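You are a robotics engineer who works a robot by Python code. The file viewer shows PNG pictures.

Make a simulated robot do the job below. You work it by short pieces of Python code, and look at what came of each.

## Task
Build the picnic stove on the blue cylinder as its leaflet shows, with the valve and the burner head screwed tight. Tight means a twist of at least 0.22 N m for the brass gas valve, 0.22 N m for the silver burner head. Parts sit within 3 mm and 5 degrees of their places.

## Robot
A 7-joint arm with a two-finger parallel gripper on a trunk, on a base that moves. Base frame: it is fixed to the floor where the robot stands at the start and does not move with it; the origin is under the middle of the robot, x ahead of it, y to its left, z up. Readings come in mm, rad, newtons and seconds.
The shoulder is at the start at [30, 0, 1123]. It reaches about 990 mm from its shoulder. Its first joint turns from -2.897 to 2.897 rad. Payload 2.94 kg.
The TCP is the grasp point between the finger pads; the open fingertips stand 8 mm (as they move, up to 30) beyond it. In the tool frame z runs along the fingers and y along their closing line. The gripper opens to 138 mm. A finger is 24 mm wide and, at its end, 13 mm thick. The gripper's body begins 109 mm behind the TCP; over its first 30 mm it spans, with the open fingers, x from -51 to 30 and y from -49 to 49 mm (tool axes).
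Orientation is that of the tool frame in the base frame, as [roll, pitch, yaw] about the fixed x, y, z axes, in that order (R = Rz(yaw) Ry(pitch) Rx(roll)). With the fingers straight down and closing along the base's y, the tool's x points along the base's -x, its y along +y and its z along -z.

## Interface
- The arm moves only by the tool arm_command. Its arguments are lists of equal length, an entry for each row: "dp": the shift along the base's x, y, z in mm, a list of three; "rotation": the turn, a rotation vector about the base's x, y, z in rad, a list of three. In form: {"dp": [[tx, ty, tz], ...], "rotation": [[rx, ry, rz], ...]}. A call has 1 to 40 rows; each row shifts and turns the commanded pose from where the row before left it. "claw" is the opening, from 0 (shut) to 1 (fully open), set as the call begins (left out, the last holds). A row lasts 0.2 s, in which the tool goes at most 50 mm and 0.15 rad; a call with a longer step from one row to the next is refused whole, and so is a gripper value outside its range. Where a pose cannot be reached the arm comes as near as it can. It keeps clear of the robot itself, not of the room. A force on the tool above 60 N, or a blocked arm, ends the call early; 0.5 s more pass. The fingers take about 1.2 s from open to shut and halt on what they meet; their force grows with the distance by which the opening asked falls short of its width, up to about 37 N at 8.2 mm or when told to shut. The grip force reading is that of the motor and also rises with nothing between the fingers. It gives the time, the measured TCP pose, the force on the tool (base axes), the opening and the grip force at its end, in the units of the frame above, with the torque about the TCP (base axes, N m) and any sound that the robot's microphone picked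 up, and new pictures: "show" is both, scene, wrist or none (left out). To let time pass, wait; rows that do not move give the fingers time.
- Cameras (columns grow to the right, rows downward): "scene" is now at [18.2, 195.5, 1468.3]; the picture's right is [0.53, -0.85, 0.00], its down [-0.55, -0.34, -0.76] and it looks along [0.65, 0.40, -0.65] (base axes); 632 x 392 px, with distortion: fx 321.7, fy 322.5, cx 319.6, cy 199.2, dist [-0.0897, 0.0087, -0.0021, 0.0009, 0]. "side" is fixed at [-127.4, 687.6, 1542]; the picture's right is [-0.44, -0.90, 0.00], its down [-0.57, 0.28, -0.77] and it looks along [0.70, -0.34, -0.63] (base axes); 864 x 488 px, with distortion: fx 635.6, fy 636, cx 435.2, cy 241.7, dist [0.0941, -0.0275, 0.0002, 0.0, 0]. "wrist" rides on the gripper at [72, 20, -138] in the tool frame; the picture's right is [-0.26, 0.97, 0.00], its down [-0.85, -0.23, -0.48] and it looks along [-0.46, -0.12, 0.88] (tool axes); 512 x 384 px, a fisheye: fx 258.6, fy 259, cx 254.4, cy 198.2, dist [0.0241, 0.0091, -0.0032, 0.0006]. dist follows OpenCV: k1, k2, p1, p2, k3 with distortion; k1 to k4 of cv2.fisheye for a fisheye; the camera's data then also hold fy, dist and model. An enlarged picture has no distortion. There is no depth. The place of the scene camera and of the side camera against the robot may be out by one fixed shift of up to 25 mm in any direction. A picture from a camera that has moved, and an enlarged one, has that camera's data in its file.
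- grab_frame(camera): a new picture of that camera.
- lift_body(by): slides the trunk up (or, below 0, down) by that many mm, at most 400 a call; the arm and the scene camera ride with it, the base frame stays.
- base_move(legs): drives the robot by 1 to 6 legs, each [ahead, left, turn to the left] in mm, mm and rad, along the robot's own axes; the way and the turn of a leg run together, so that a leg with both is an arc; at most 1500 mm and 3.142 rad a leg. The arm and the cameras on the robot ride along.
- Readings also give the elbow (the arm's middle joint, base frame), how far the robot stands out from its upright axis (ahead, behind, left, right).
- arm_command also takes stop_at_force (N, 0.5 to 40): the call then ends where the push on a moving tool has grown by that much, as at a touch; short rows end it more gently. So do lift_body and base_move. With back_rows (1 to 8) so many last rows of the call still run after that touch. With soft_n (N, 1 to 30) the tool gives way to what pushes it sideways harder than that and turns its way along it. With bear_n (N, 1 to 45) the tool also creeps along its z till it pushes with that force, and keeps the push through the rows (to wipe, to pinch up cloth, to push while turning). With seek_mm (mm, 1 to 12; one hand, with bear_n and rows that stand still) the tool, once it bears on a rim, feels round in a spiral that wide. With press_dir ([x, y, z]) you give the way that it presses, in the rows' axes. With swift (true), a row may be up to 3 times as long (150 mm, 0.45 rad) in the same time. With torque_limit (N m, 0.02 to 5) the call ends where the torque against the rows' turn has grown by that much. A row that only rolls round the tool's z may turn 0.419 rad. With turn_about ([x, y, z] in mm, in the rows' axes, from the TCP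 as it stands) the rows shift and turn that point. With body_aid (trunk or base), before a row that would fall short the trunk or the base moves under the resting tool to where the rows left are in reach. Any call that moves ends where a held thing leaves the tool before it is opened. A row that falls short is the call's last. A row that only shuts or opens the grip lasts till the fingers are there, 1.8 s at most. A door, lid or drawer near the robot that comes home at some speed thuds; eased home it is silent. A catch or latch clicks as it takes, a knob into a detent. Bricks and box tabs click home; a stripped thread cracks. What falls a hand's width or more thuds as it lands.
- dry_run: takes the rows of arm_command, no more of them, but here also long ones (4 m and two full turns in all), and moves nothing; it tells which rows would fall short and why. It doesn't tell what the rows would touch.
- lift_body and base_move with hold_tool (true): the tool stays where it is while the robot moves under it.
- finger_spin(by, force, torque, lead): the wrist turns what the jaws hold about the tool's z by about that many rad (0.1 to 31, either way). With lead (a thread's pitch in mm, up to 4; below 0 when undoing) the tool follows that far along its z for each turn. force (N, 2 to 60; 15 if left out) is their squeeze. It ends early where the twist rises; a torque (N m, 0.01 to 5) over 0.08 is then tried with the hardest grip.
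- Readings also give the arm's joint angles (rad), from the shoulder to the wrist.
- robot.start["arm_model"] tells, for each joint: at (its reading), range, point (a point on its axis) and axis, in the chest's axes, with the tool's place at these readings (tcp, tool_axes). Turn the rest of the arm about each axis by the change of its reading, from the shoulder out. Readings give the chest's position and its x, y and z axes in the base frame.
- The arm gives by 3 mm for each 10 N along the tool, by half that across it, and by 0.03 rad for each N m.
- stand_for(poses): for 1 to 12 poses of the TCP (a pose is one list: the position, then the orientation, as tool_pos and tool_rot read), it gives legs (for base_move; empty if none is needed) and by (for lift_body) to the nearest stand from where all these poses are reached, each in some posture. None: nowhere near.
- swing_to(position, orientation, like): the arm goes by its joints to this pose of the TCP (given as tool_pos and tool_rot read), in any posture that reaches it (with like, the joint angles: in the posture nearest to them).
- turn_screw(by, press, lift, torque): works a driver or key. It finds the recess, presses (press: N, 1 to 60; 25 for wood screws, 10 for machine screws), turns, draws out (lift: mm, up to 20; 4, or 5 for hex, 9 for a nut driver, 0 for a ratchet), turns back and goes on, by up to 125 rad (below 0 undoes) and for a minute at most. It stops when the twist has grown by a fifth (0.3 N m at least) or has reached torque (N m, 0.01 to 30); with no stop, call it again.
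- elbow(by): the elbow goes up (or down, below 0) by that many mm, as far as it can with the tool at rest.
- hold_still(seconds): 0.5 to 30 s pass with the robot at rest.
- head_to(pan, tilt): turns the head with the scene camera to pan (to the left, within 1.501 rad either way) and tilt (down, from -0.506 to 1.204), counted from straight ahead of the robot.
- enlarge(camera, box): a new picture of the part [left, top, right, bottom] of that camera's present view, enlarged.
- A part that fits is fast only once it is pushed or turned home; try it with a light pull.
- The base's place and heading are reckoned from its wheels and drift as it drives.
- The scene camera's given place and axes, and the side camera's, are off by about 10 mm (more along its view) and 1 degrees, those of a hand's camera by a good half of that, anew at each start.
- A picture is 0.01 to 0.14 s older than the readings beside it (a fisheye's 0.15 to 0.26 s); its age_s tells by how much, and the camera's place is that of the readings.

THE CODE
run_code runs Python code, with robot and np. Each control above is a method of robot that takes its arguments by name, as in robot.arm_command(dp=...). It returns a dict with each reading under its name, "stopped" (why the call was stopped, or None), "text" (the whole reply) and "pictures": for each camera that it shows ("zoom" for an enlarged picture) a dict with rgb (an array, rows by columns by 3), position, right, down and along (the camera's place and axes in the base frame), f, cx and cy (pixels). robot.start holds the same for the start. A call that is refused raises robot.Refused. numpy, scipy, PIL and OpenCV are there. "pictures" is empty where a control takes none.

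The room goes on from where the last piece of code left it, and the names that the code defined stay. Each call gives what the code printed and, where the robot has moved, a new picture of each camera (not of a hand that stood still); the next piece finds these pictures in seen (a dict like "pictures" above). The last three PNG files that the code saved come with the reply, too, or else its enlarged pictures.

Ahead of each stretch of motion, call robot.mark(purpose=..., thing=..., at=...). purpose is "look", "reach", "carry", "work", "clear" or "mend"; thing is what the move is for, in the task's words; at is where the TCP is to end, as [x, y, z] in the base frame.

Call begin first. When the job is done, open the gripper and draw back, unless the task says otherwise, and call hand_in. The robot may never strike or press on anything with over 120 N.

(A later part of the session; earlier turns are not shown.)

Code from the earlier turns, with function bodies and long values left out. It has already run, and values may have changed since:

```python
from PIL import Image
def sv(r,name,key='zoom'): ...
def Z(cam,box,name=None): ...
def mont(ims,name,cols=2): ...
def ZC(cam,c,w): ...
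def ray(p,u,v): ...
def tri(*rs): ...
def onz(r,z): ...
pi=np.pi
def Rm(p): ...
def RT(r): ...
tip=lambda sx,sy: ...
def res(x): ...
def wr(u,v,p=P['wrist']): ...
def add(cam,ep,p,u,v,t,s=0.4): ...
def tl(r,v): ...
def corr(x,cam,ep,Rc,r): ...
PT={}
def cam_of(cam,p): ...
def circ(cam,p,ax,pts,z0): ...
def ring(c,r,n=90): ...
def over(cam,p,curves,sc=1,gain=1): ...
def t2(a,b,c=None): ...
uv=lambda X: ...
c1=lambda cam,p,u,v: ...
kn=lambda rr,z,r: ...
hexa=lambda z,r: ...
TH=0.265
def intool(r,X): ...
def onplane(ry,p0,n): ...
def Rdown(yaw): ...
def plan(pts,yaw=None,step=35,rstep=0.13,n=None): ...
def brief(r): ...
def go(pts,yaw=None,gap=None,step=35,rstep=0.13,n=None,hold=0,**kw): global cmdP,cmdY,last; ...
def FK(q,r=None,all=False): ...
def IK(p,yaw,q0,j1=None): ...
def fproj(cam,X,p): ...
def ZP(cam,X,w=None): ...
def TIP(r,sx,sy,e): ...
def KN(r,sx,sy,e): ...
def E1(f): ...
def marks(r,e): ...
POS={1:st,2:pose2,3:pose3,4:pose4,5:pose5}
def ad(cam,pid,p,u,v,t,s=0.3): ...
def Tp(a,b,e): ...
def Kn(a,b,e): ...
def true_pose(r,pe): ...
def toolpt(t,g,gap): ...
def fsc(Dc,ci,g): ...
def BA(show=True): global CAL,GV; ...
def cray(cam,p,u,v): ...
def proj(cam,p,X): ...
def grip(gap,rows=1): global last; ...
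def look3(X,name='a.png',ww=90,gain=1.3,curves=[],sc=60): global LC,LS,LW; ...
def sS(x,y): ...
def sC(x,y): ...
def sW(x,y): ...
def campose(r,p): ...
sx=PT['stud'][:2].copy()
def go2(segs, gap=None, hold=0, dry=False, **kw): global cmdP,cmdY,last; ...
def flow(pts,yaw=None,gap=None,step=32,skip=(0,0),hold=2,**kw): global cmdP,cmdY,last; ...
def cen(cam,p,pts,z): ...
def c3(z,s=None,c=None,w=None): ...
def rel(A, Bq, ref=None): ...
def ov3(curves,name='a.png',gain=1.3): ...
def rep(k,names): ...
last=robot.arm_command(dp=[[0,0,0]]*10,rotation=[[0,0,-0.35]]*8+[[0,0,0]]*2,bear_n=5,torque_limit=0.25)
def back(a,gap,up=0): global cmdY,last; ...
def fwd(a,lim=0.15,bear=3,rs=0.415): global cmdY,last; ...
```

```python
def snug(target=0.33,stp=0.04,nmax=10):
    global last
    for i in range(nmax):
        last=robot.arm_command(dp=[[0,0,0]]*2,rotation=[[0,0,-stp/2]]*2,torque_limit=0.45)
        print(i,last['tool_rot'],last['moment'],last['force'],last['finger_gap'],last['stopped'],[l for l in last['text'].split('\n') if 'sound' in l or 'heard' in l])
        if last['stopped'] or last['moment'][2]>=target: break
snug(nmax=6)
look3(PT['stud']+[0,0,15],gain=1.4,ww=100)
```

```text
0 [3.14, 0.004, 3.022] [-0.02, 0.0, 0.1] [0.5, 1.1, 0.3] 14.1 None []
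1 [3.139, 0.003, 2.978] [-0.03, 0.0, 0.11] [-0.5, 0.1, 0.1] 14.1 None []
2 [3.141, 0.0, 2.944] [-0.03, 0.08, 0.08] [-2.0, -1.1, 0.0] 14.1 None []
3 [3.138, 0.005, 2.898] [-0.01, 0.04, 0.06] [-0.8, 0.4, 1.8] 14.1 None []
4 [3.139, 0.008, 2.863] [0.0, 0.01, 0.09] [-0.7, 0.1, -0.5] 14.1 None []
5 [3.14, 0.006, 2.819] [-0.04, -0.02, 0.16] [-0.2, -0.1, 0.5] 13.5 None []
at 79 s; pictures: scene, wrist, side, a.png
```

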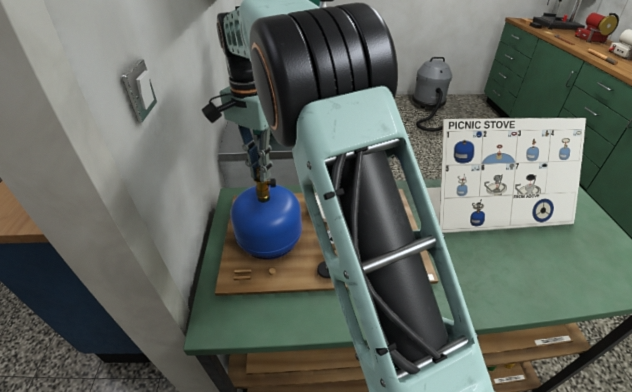

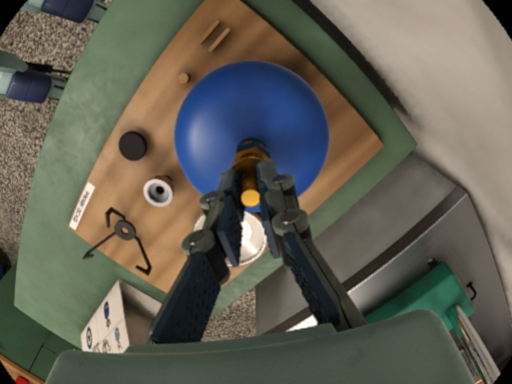

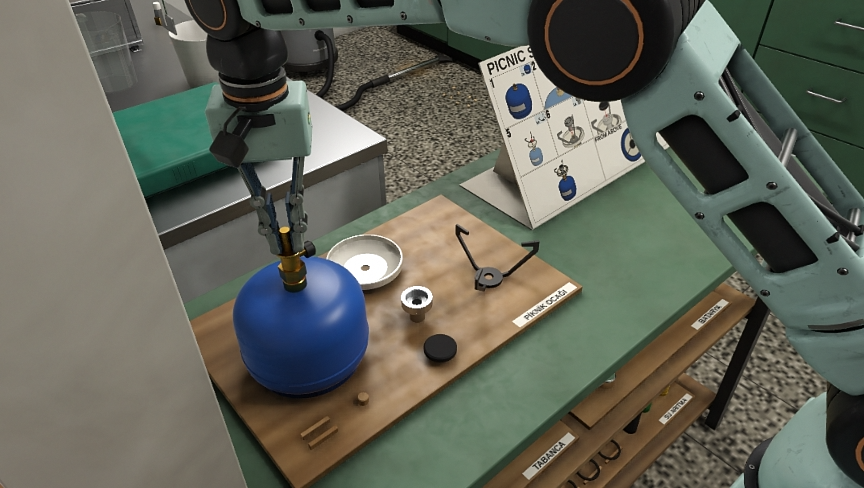

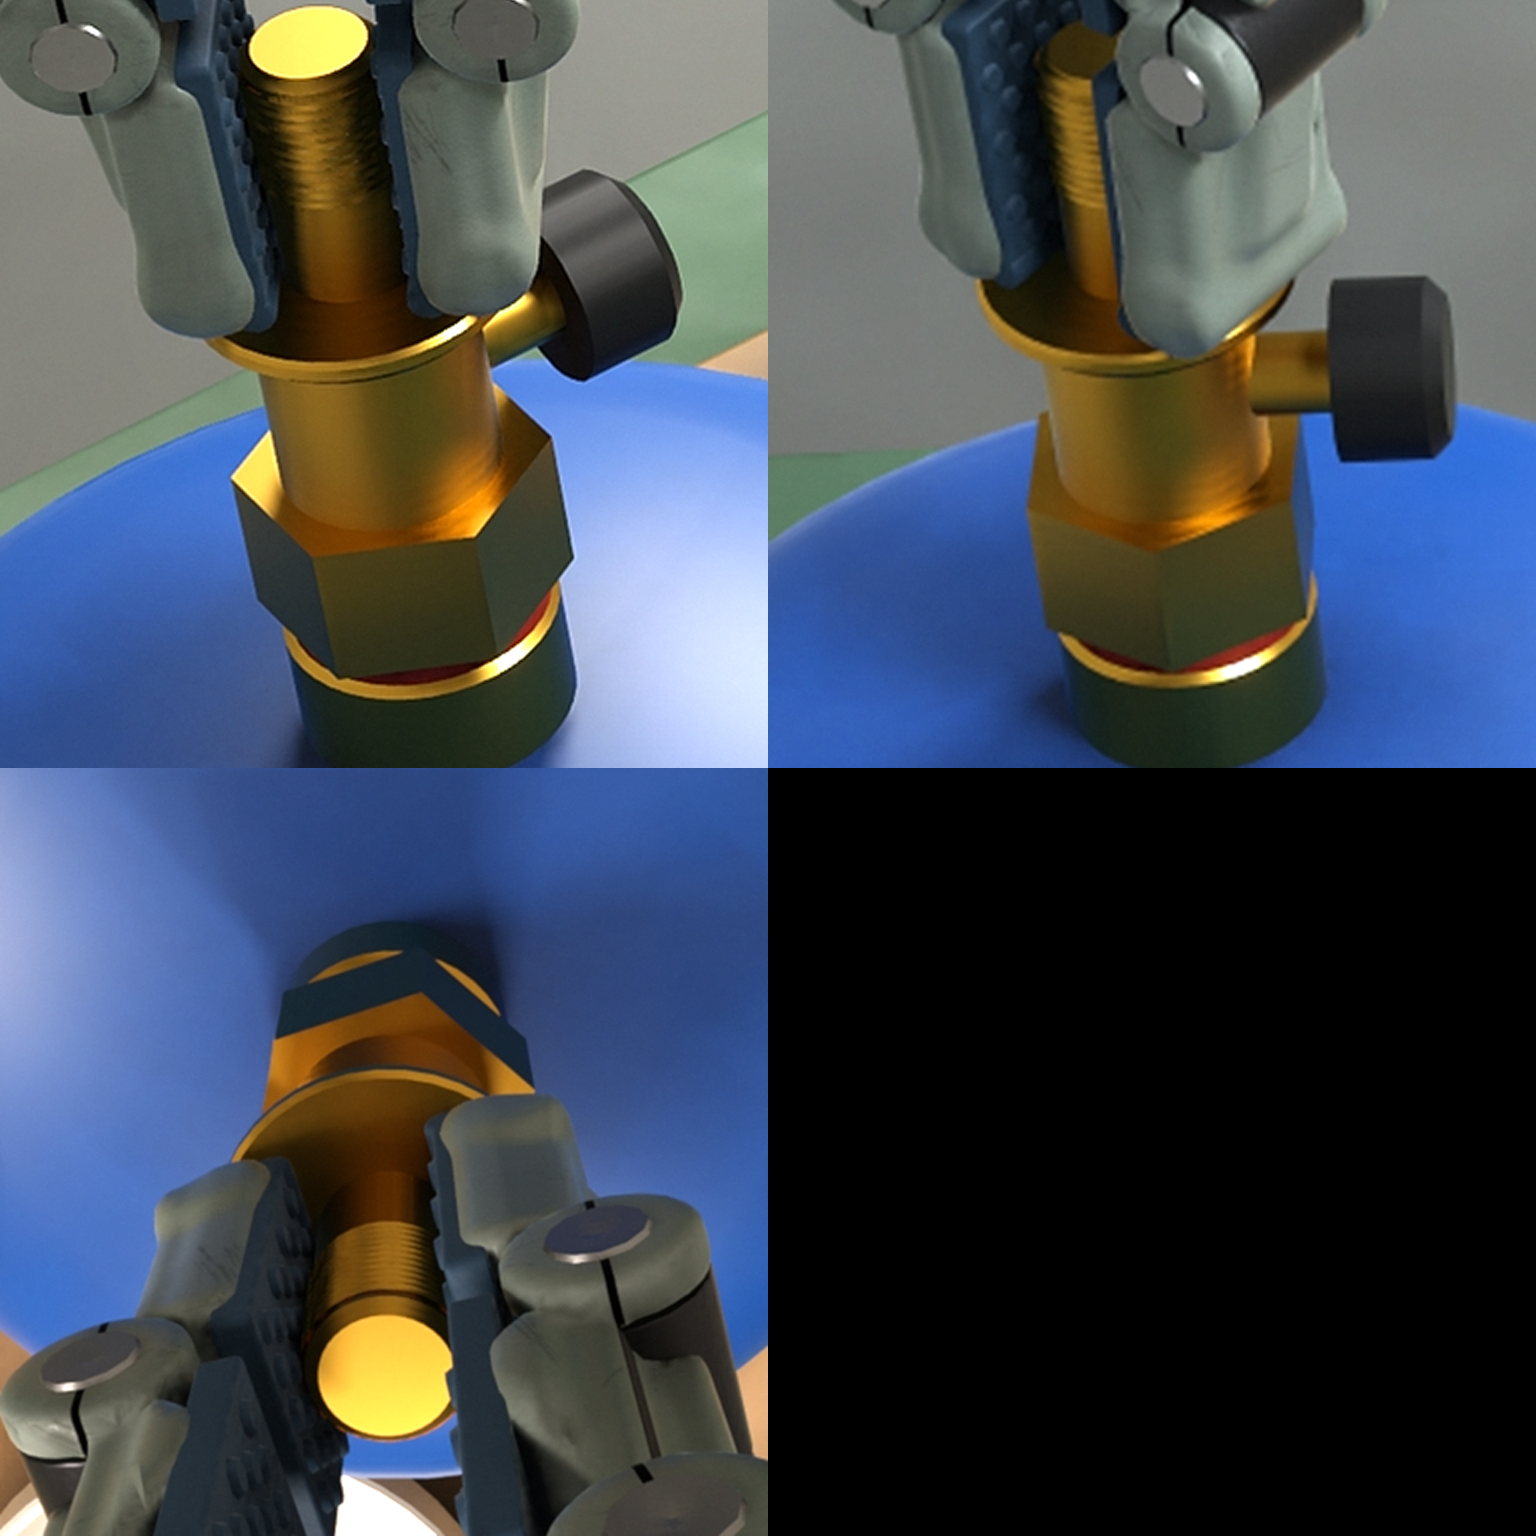

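```python
robot.mark(purpose='work',thing='brass gas valve, wider grip for tightening',at=[*sx,1024])
grip(46)
dp=[[0,0,0],[0,0,0],[0,0,-5],[0,0,-8],[0,0,-8],[0,0,-8],[0,0,-4]]
ro=[[0,0,-.3],[0,0,-.3],[0,0,-.13],[0,0,-.07]]+[[0,0,0]]*3
last=robot.arm_command(dp=dp,rotation=ro,stop_at_force=6);brief(last)
if not last['stopped']: grip(0,3)
look3(PT['stud']+[0,0,15],gain=1.4,ww=120);print(campose(last,LW)['tool_pos'])
```

```text
{'stopped': None, 'clock': 79.3, 'tool_pos': [500.4, 590.5, 1057.5], 'tool_rot': [3.14, 0.007, 2.819], 'force': [-0.1, -0.4, -0.3], 'moment': [0.03, -0.01, 0.01], 'finger_gap': 46.1, 'grip_force': 0.1, 'joint angles': [-0.403, 0.703, -0.101, 1.1, 0.063, 1.335, 0.901], 'elbow': [208.0, 396.8, 1376.8], 'chest position': [-25.3, 231.1, 1123.4]}
  >> ['mean force: [-0.04, 0.32, 0.3]', "joints allow a turn about the tool's z of: [2.269, -4.363]"]
{'stopped': None, 'clock': 81.4, 'tool_pos': [501.1, 589.8, 1023.7], 'tool_rot': [3.141, 0.004, 2.012], 'force': [-0.1, 0.0, 0.4], 'moment': [0.02, -0.02, -0.03], 'finger_gap': 46.1, 'grip_force': 0.0, 'joint angles': [-0.49, 0.74, -0.255, 1.15, 0.175, 1.272, 1.644], 'elbow': [202.3, 414.6, 1367.3], 'chest position': [-25.2, 231.2, 1123.4]}
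  >> ["joints allow a turn about the tool's z of: [1.571, -5.061]"]
{'stopped': None, 'clock': 82.6, 'tool_pos': [500.7, 589.8, 1024.2], 'tool_rot': [3.14, 0.004, 2.013], 'force': [-2.2, 0.0, 0.6], 'moment': [-0.12, 0.09, 0.03], 'finger_gap': 32.5, 'grip_force': 36.5, 'joint angles': [-0.49, 0.737, -0.257, 1.154, 0.175, 1.269, 1.644], 'elbow': [201.9, 415.1, 1366.2], 'chest position': [-25.5, 231.0, 1123.4]}
  >> ['mean force: [-1.39, -0.69, 0.33]', "joints allow a turn about the tool's z of: [1.571, -5.061]"]
[ 500.6282  590.4391 1024.2542]
at 83 s; pictures: scene, wrist, side, a.png
```

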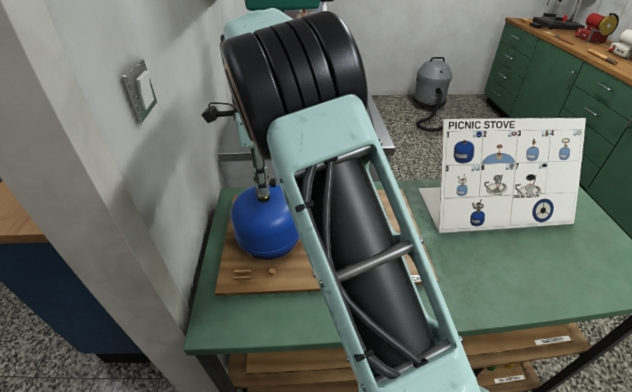

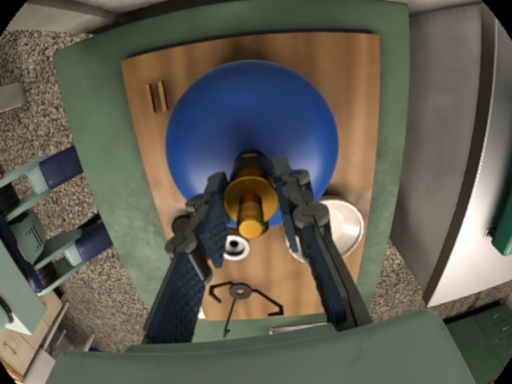

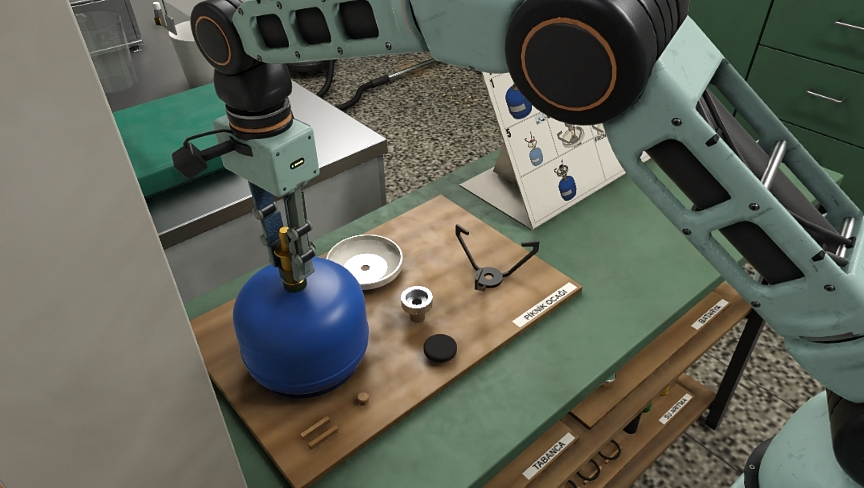

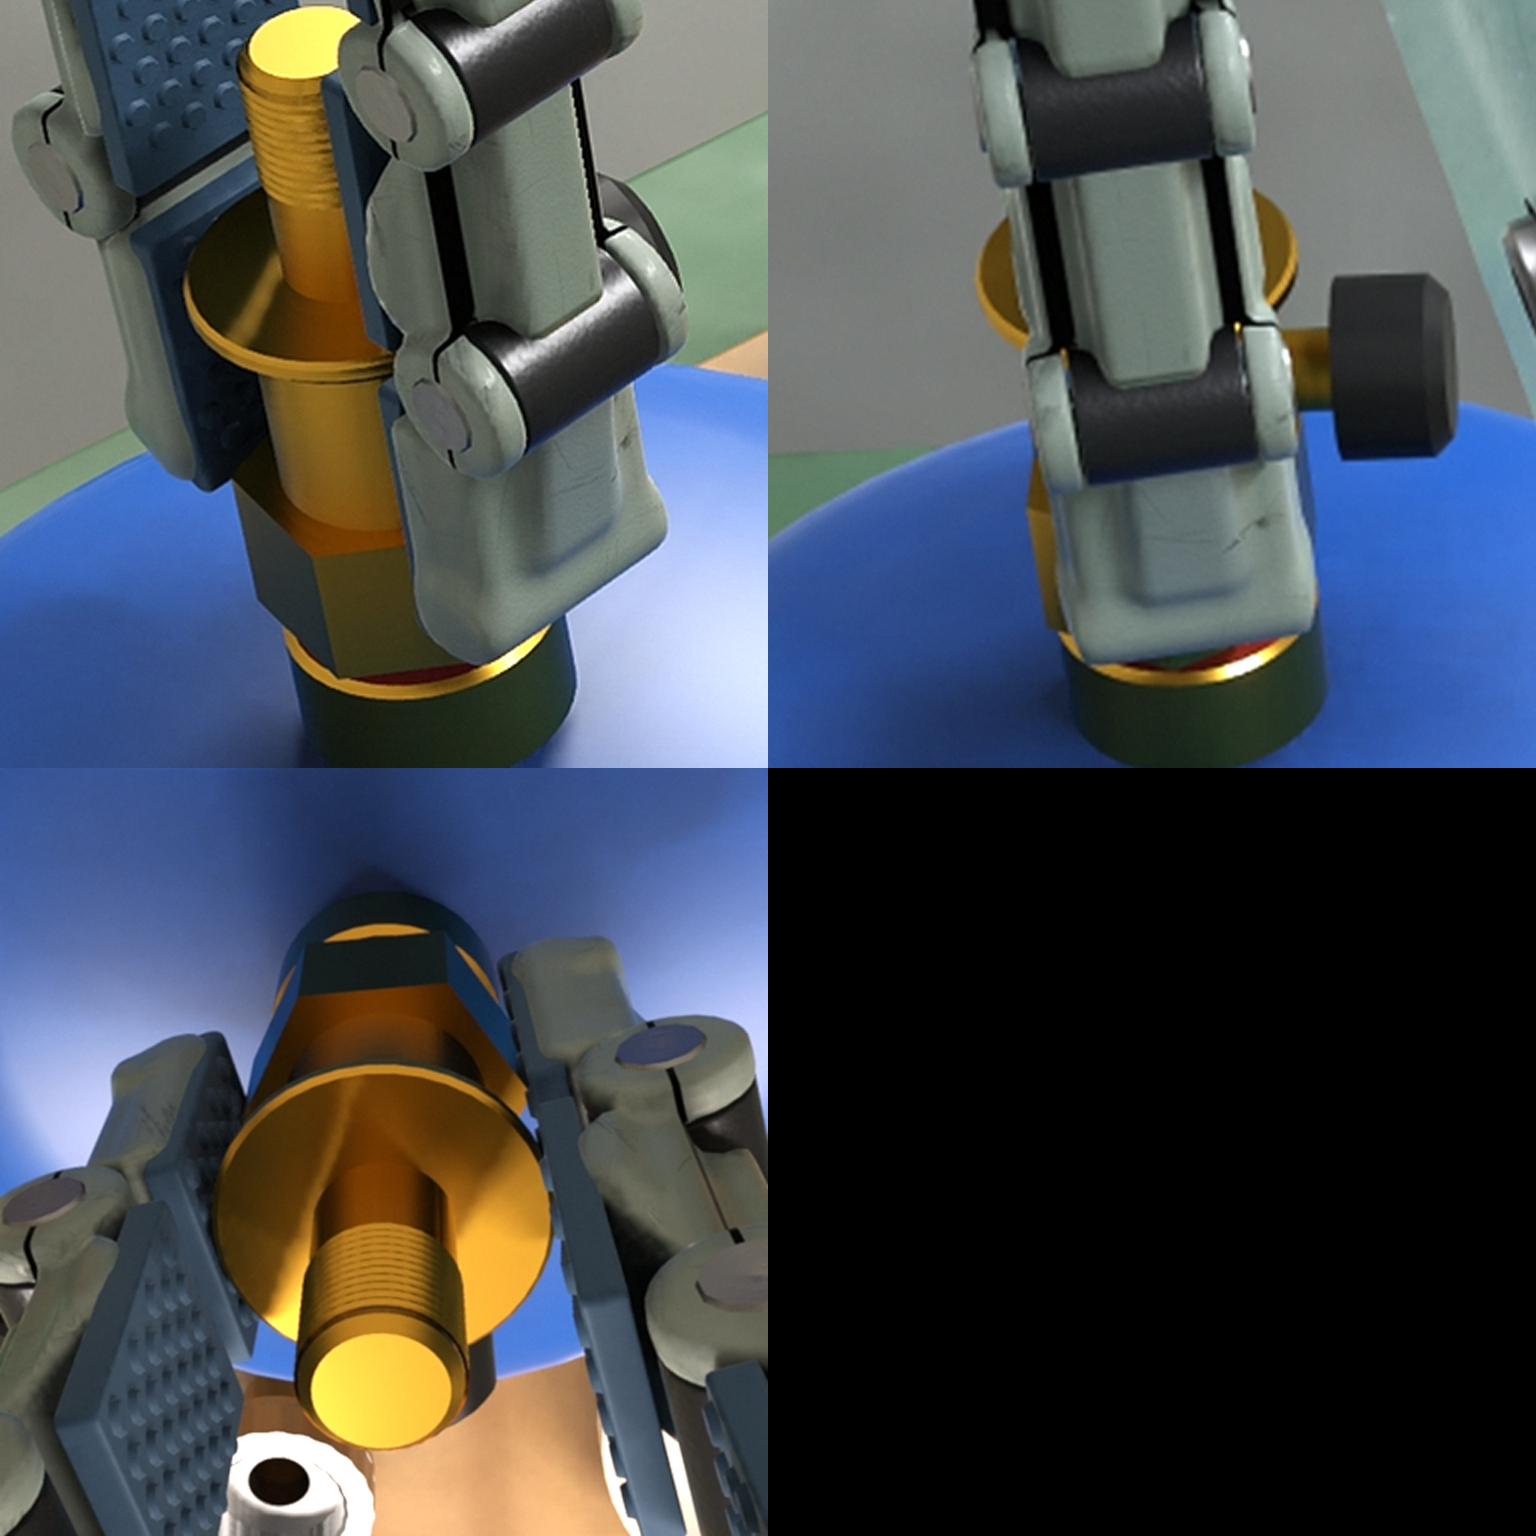

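```python
robot.mark(purpose='work',thing='brass gas valve, tighten',at=[*sx,1024])
CY0=Z('side',[215,250,385,400])
snug(target=0.33,stp=0.05,nmax=6)
look3(PT['stud']+[0,0,15],gain=1.4,ww=120)
```

```text
0 [3.14, 0.007, 1.972] [-0.05, 0.06, 0.19] [-0.7, -0.8, 0.3] 32.5 None []
1 [3.14, 0.005, 1.922] [0.04, -0.07, 0.28] [-0.4, 0.4, -0.8] 32.5 None []
2 [3.141, 0.005, 1.878] [0.05, -0.14, 0.37] [0.0, -0.8, 0.1] 32.5 None []
at 85 s; pictures: scene, wrist, side, a.png
```

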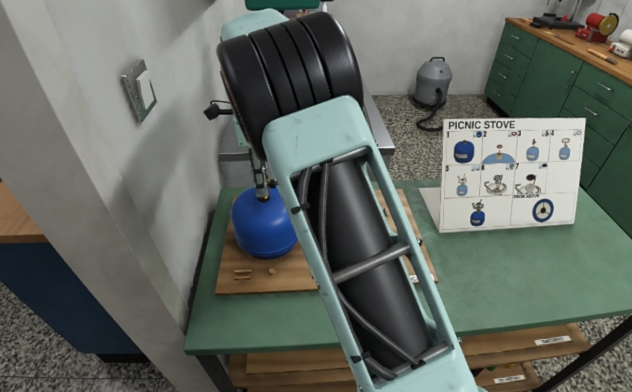

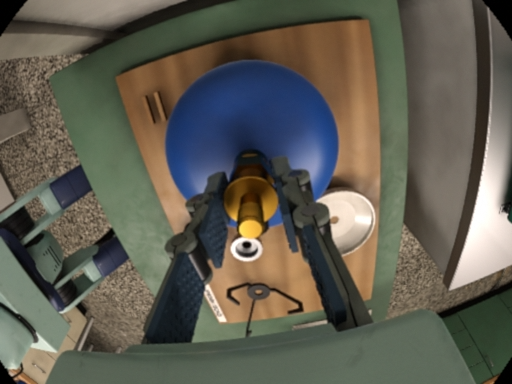

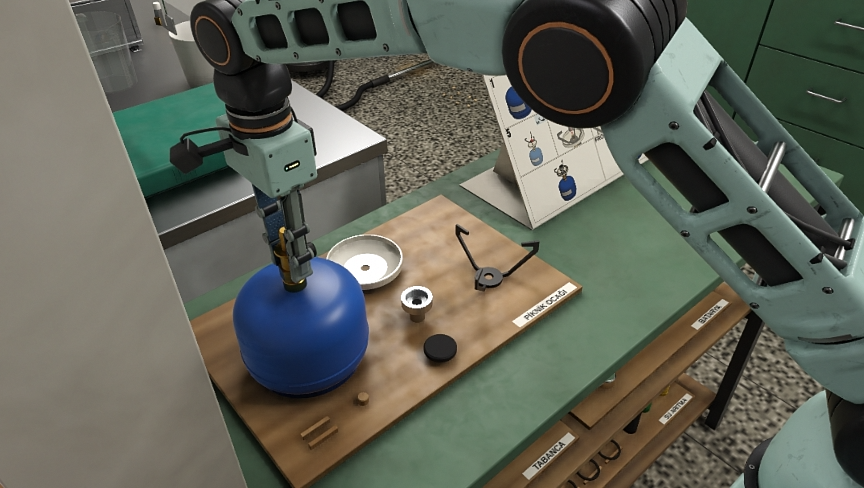

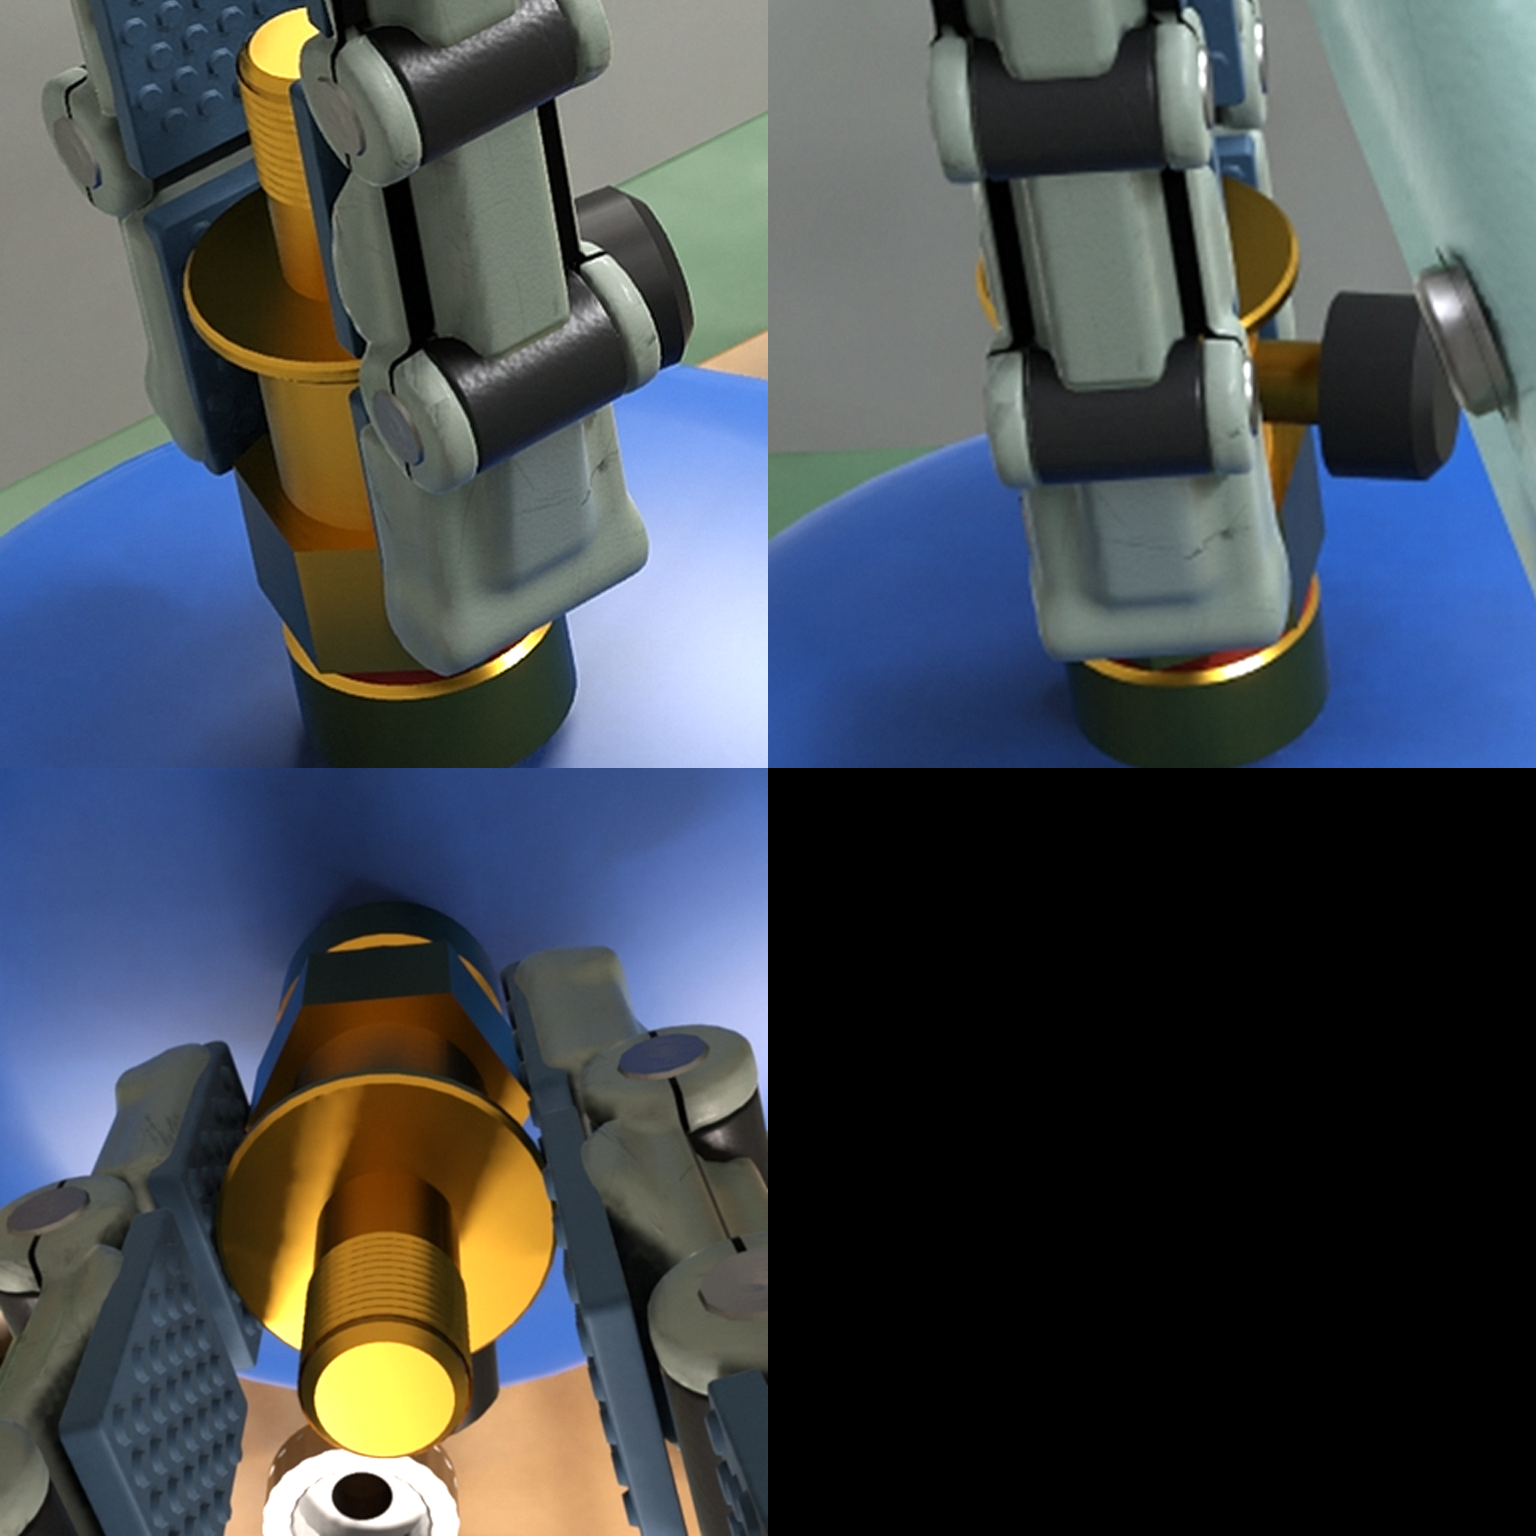

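```python
robot.mark(purpose='clear',thing='brass gas valve',at=[*sx,1095])
grip(46)
cmdP=np.array([499.7,589.8,1023.7]);cmdY=1.866-2*pi
dx=PT['dish'][:2]-[1.0,0.2]
robot.mark(purpose='reach',thing='white dish (wind shield)',at=[*dx,851])
flow([np.r_[cmdP[:2],1112],np.r_[dx,1085],np.r_[dx,880]],TH-pi,gap=138.2,skip=(3,2),hold=3,step=34)
look3(PT['dish']+[0,0,15],gain=1.0,ww=230,sc=100)
POS[9]=campose(last,LW);print(POS[9]['tool_pos'])
W9=ZP('wrist',PT['dish'],100);S9=ZP('side',PT['stud']+[0,0,25]);C9=ZP('scene',PT['stud']+[0,0,25],60)
mont([S9['rgb'],C9['rgb'],over('wrist',W9,[ring(PT['dish'],7.4),ring(PT['dish'],35)])],'b.png')
```

```text
{'stopped': None, 'clock': 85.1, 'tool_pos': [500.6, 589.9, 1024.2], 'tool_rot': [3.138, 0.004, 1.868], 'force': [0.2, 0.2, -0.1], 'moment': [0.04, 0.0, -0.03], 'finger_gap': 46.1, 'grip_force': 0.1, 'joint angles': [-0.508, 0.74, -0.286, 1.155, 0.194, 1.272, 1.778], 'elbow': [201.7, 418.2, 1366.7], 'chest position': [-25.2, 231.1, 1123.4]}
  >> ['mean force: [0.23, -0.11, 0.23]', "joints allow a turn about the tool's z of: [1.396, -5.236]"]
{'stopped': None, 'clock': 89.0, 'tool_pos': [639.4, 455.6, 880.8], 'tool_rot': [3.137, 0.001, -2.878], 'force': [1.0, -0.6, 0.5], 'moment': [0.02, -0.03, 0.02], 'finger_gap': 137.5, 'grip_force': 0.1, 'joint angles': [-0.07, 1.098, -0.028, 0.874, 0.031, 1.169, 0.049], 'elbow': [319.4, 350.3, 1256.2], 'chest position': [-25.2, 231.1, 1123.4]}
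  >> ['mean force: [0.25, -0.25, -0.19]', "joints allow a turn about the tool's z of: [3.142, -3.316]"]
[639.6559 456.009  880.5161]
at 89 s; pictures: scene, wrist, side, a.png, b.png
```

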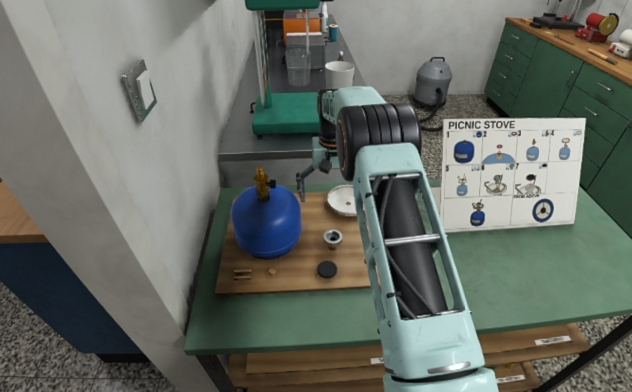

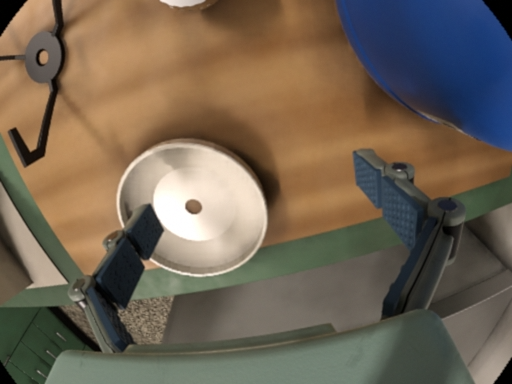

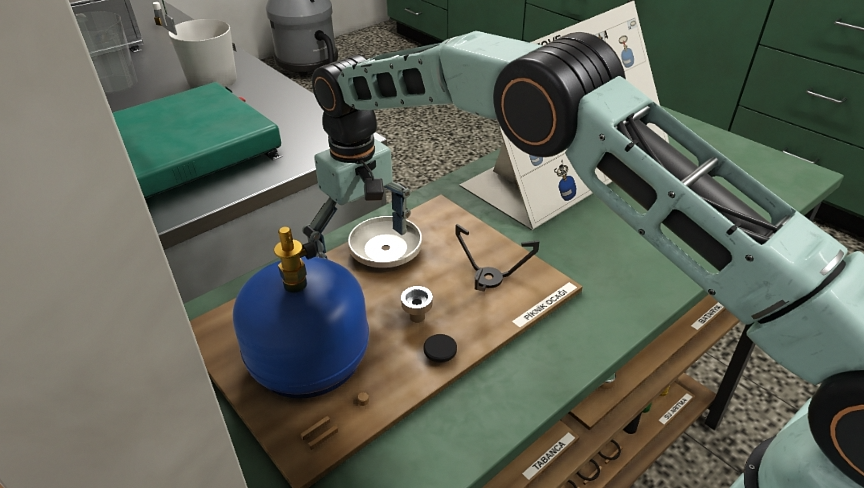

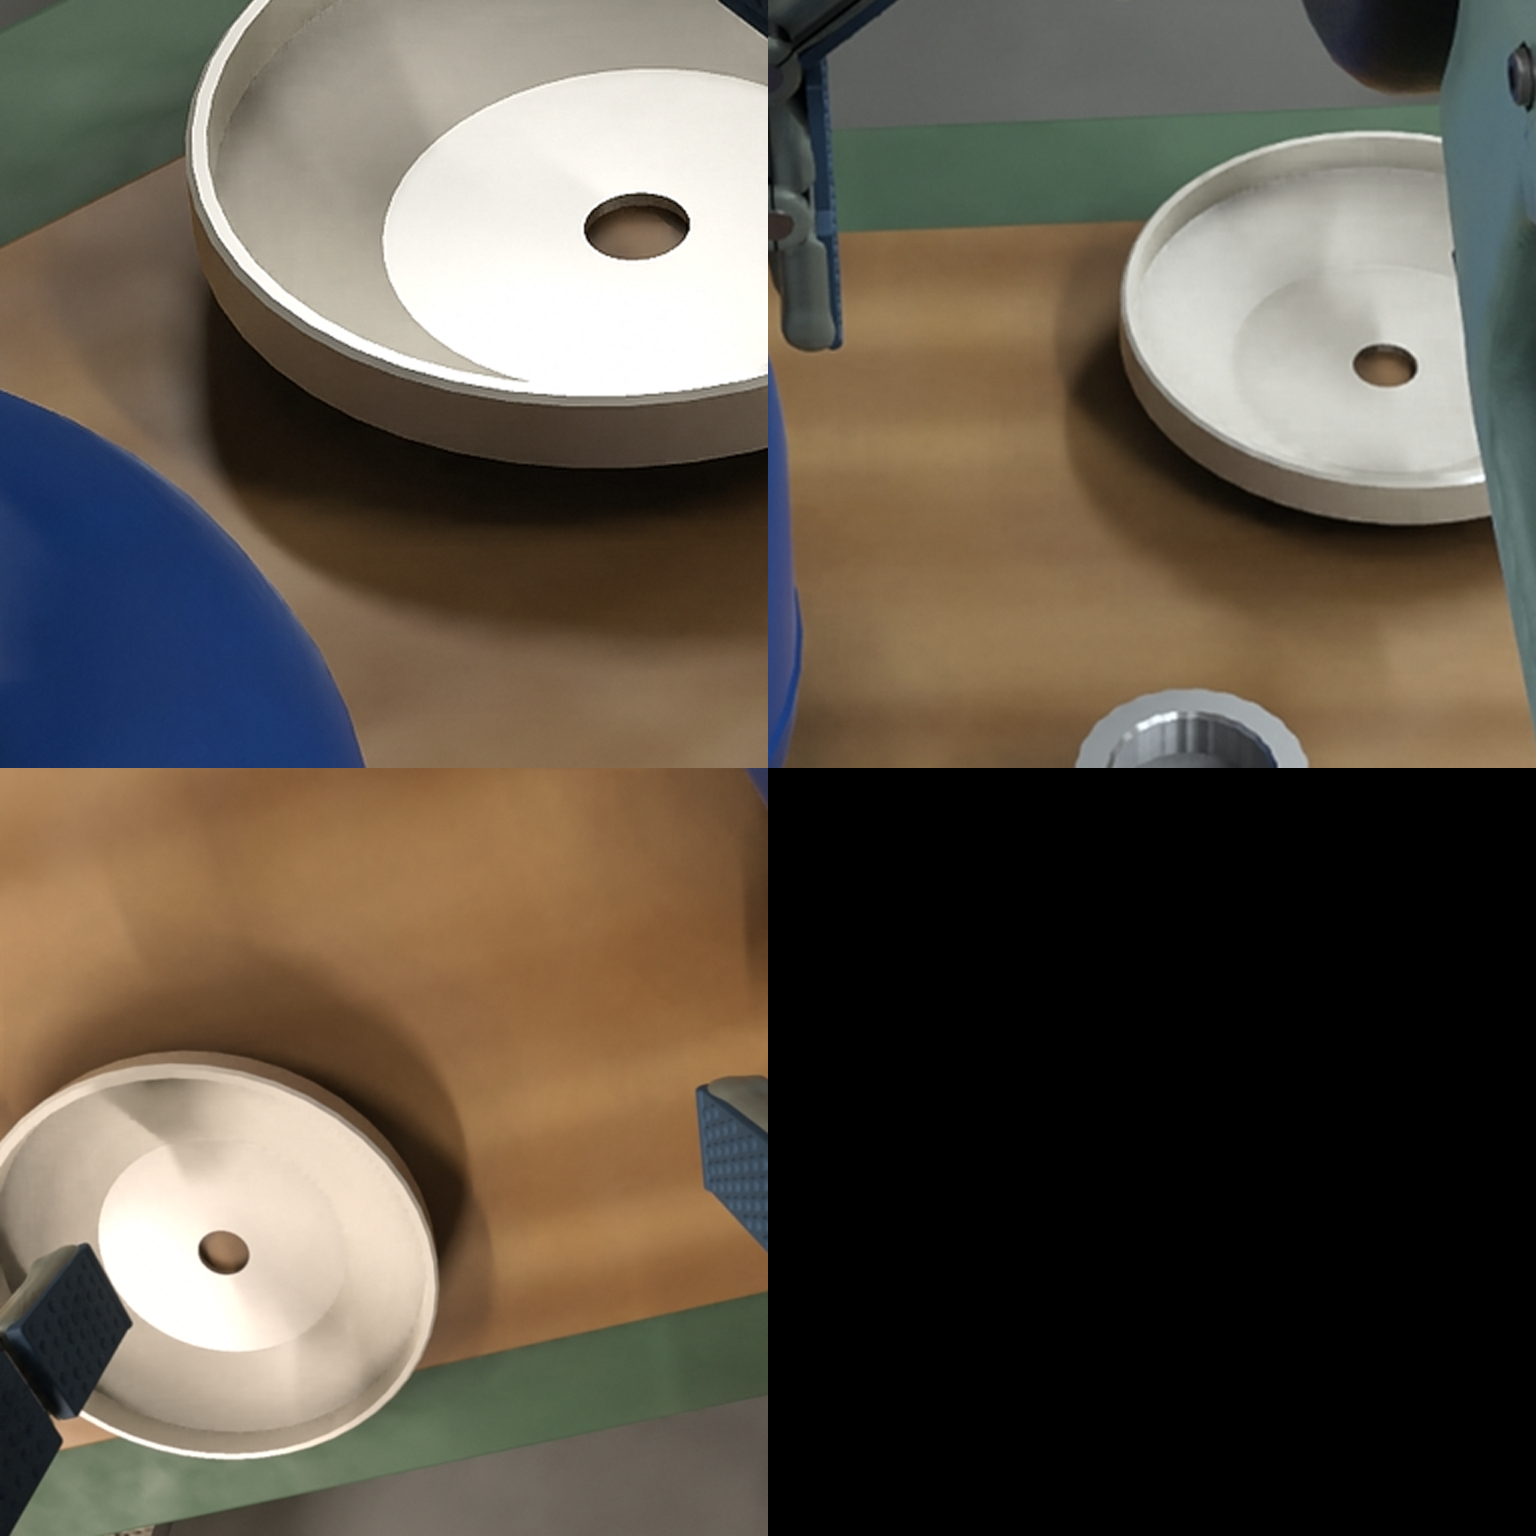

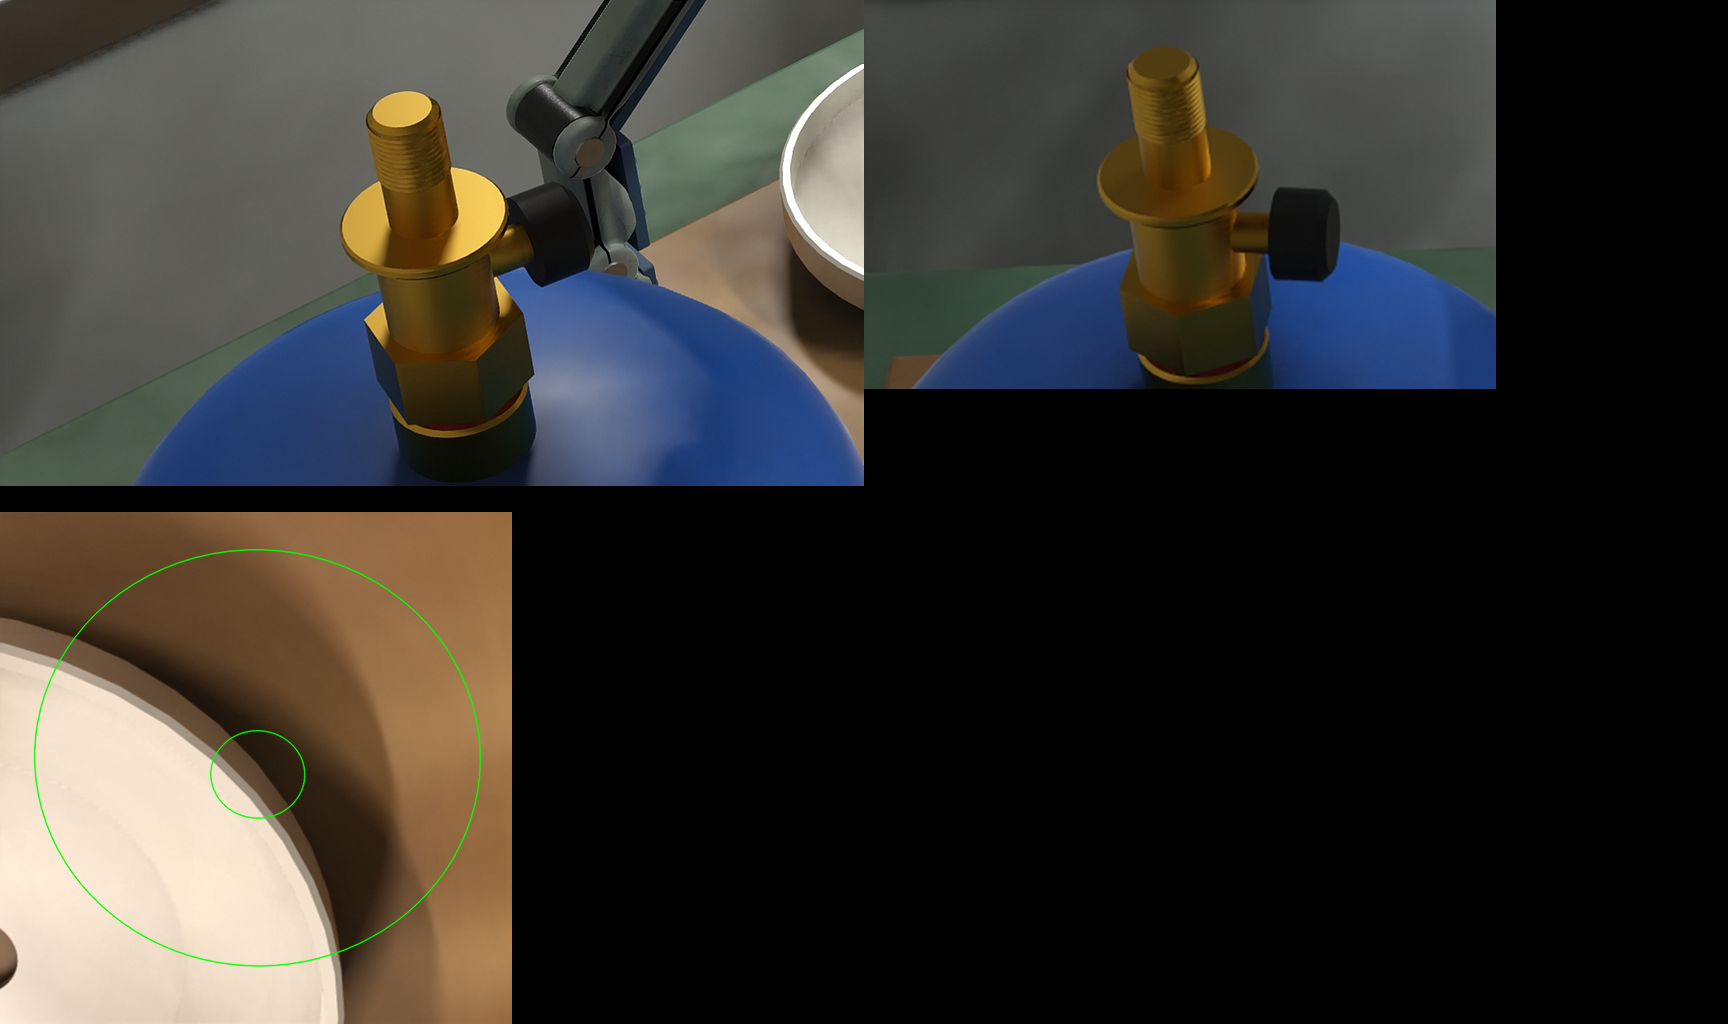

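```python
A=c3(833,[(584,230),(690,223),(640,192),(634,260)],[(1353,365),(1418,367),(1385,344),(1386,388)],[(198,1251),(250,1254),(222,1230),(226,1275)])
D2=tri(*A.values())[0]
Wd=ZP('wrist',D2,170);Sd=ZP('side',D2+[0,0,10])
cs=[ring(D2,7.4),ring(D2+[0,0,20],61.5),ring(D2+[0,0,8.5],61.5)]
mont([over('wrist',Wd,cs,1.5),over('side',Sd,cs)],'a.png')
print(tri(cray('side',S9,402,109),cray('scene',C9,1161-864,64)))
print(uv(D2),uv(PT['sup']))
```

```text
side [672.94 405.53 833.  ] 7.54
   scene [672.98 405.41 833.  ] 7.6
   wrist [672.06 406.43 833.  ] 7.63
(array([672.4, 405.8, 833.2]), [0.2, 0.5, 0.7])
(array([ 500.4,  589.8, 1055.3]), [0.1, 0.1])
[755.2 215.5 833.2] [586.8 136.3 836.4]
at 89 s; pictures: a.png
```

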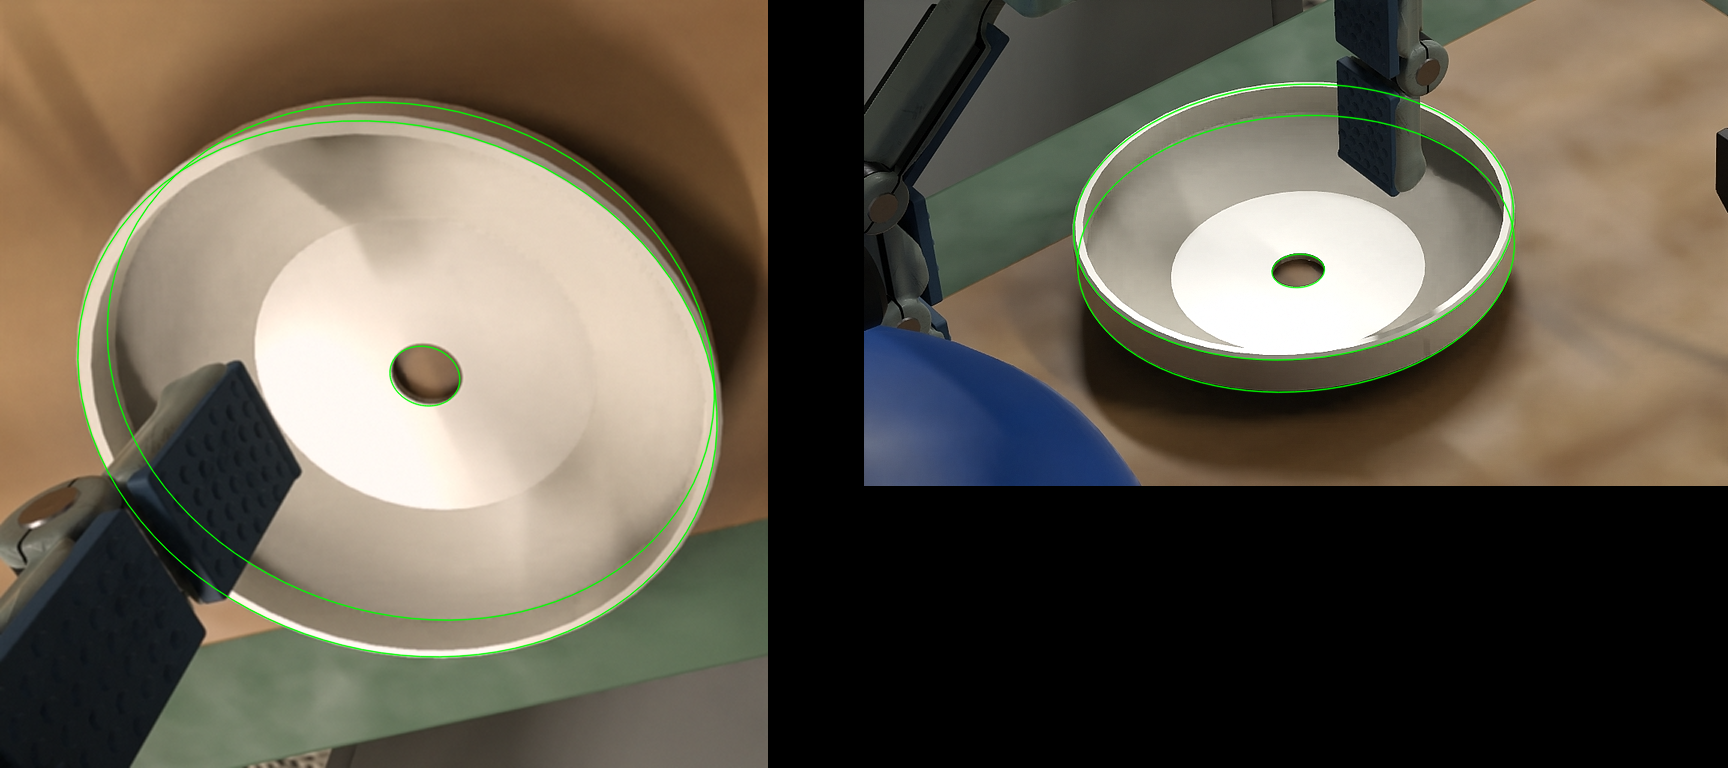

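```python
for k in (7,8,9): print(k,RT(POS[k])[:,2])
dx=cmdP[:2]+[32.4,-49.7]
robot.mark(purpose='reach',thing='white dish (wind shield) at its new place',at=[*dx,851])
flow([np.r_[dx,882],np.r_[dx,866],np.r_[dx,850.5]],hold=3,step=14)
look3(D2+[0,0,10],gain=1.0,ww=260,sc=100);cp=campose(last,LW);print(cp['tool_pos'],RT(cp)[:,2])
Wd=ZP('wrist',D2,60);Image.fromarray(over('wrist',Wd,[ring(D2,7.5)],1.5)).save('b.png')
```

```text
7 [-0.0005 -0.0011 -1.    ]
8 [ 0.0015 -0.0006 -1.    ]
9 [ 0.0002  0.0039 -1.    ]
{'stopped': None, 'clock': 91.3, 'tool_pos': [671.4, 404.6, 851.3], 'tool_rot': [3.137, 0.001, -2.878], 'force': [0.6, -0.4, -0.5], 'moment': [-0.02, 0.04, 0.0], 'finger_gap': 137.5, 'grip_force': 0.0, 'joint angles': [0.017, 1.213, -0.026, 0.728, 0.031, 1.201, -0.033], 'elbow': [342.6, 326.3, 1217.0], 'chest position': [-25.2, 231.1, 1123.4]}
  >> ['mean force: [-0.09, -0.04, -0.17]', "joints allow a turn about the tool's z of: [3.316, -3.142]"]
[672.2096 404.5057 851.6535] [ 0.002   0.0039 -1.    ]
at 91 s; pictures: scene, wrist, side, a.png, b.png
```

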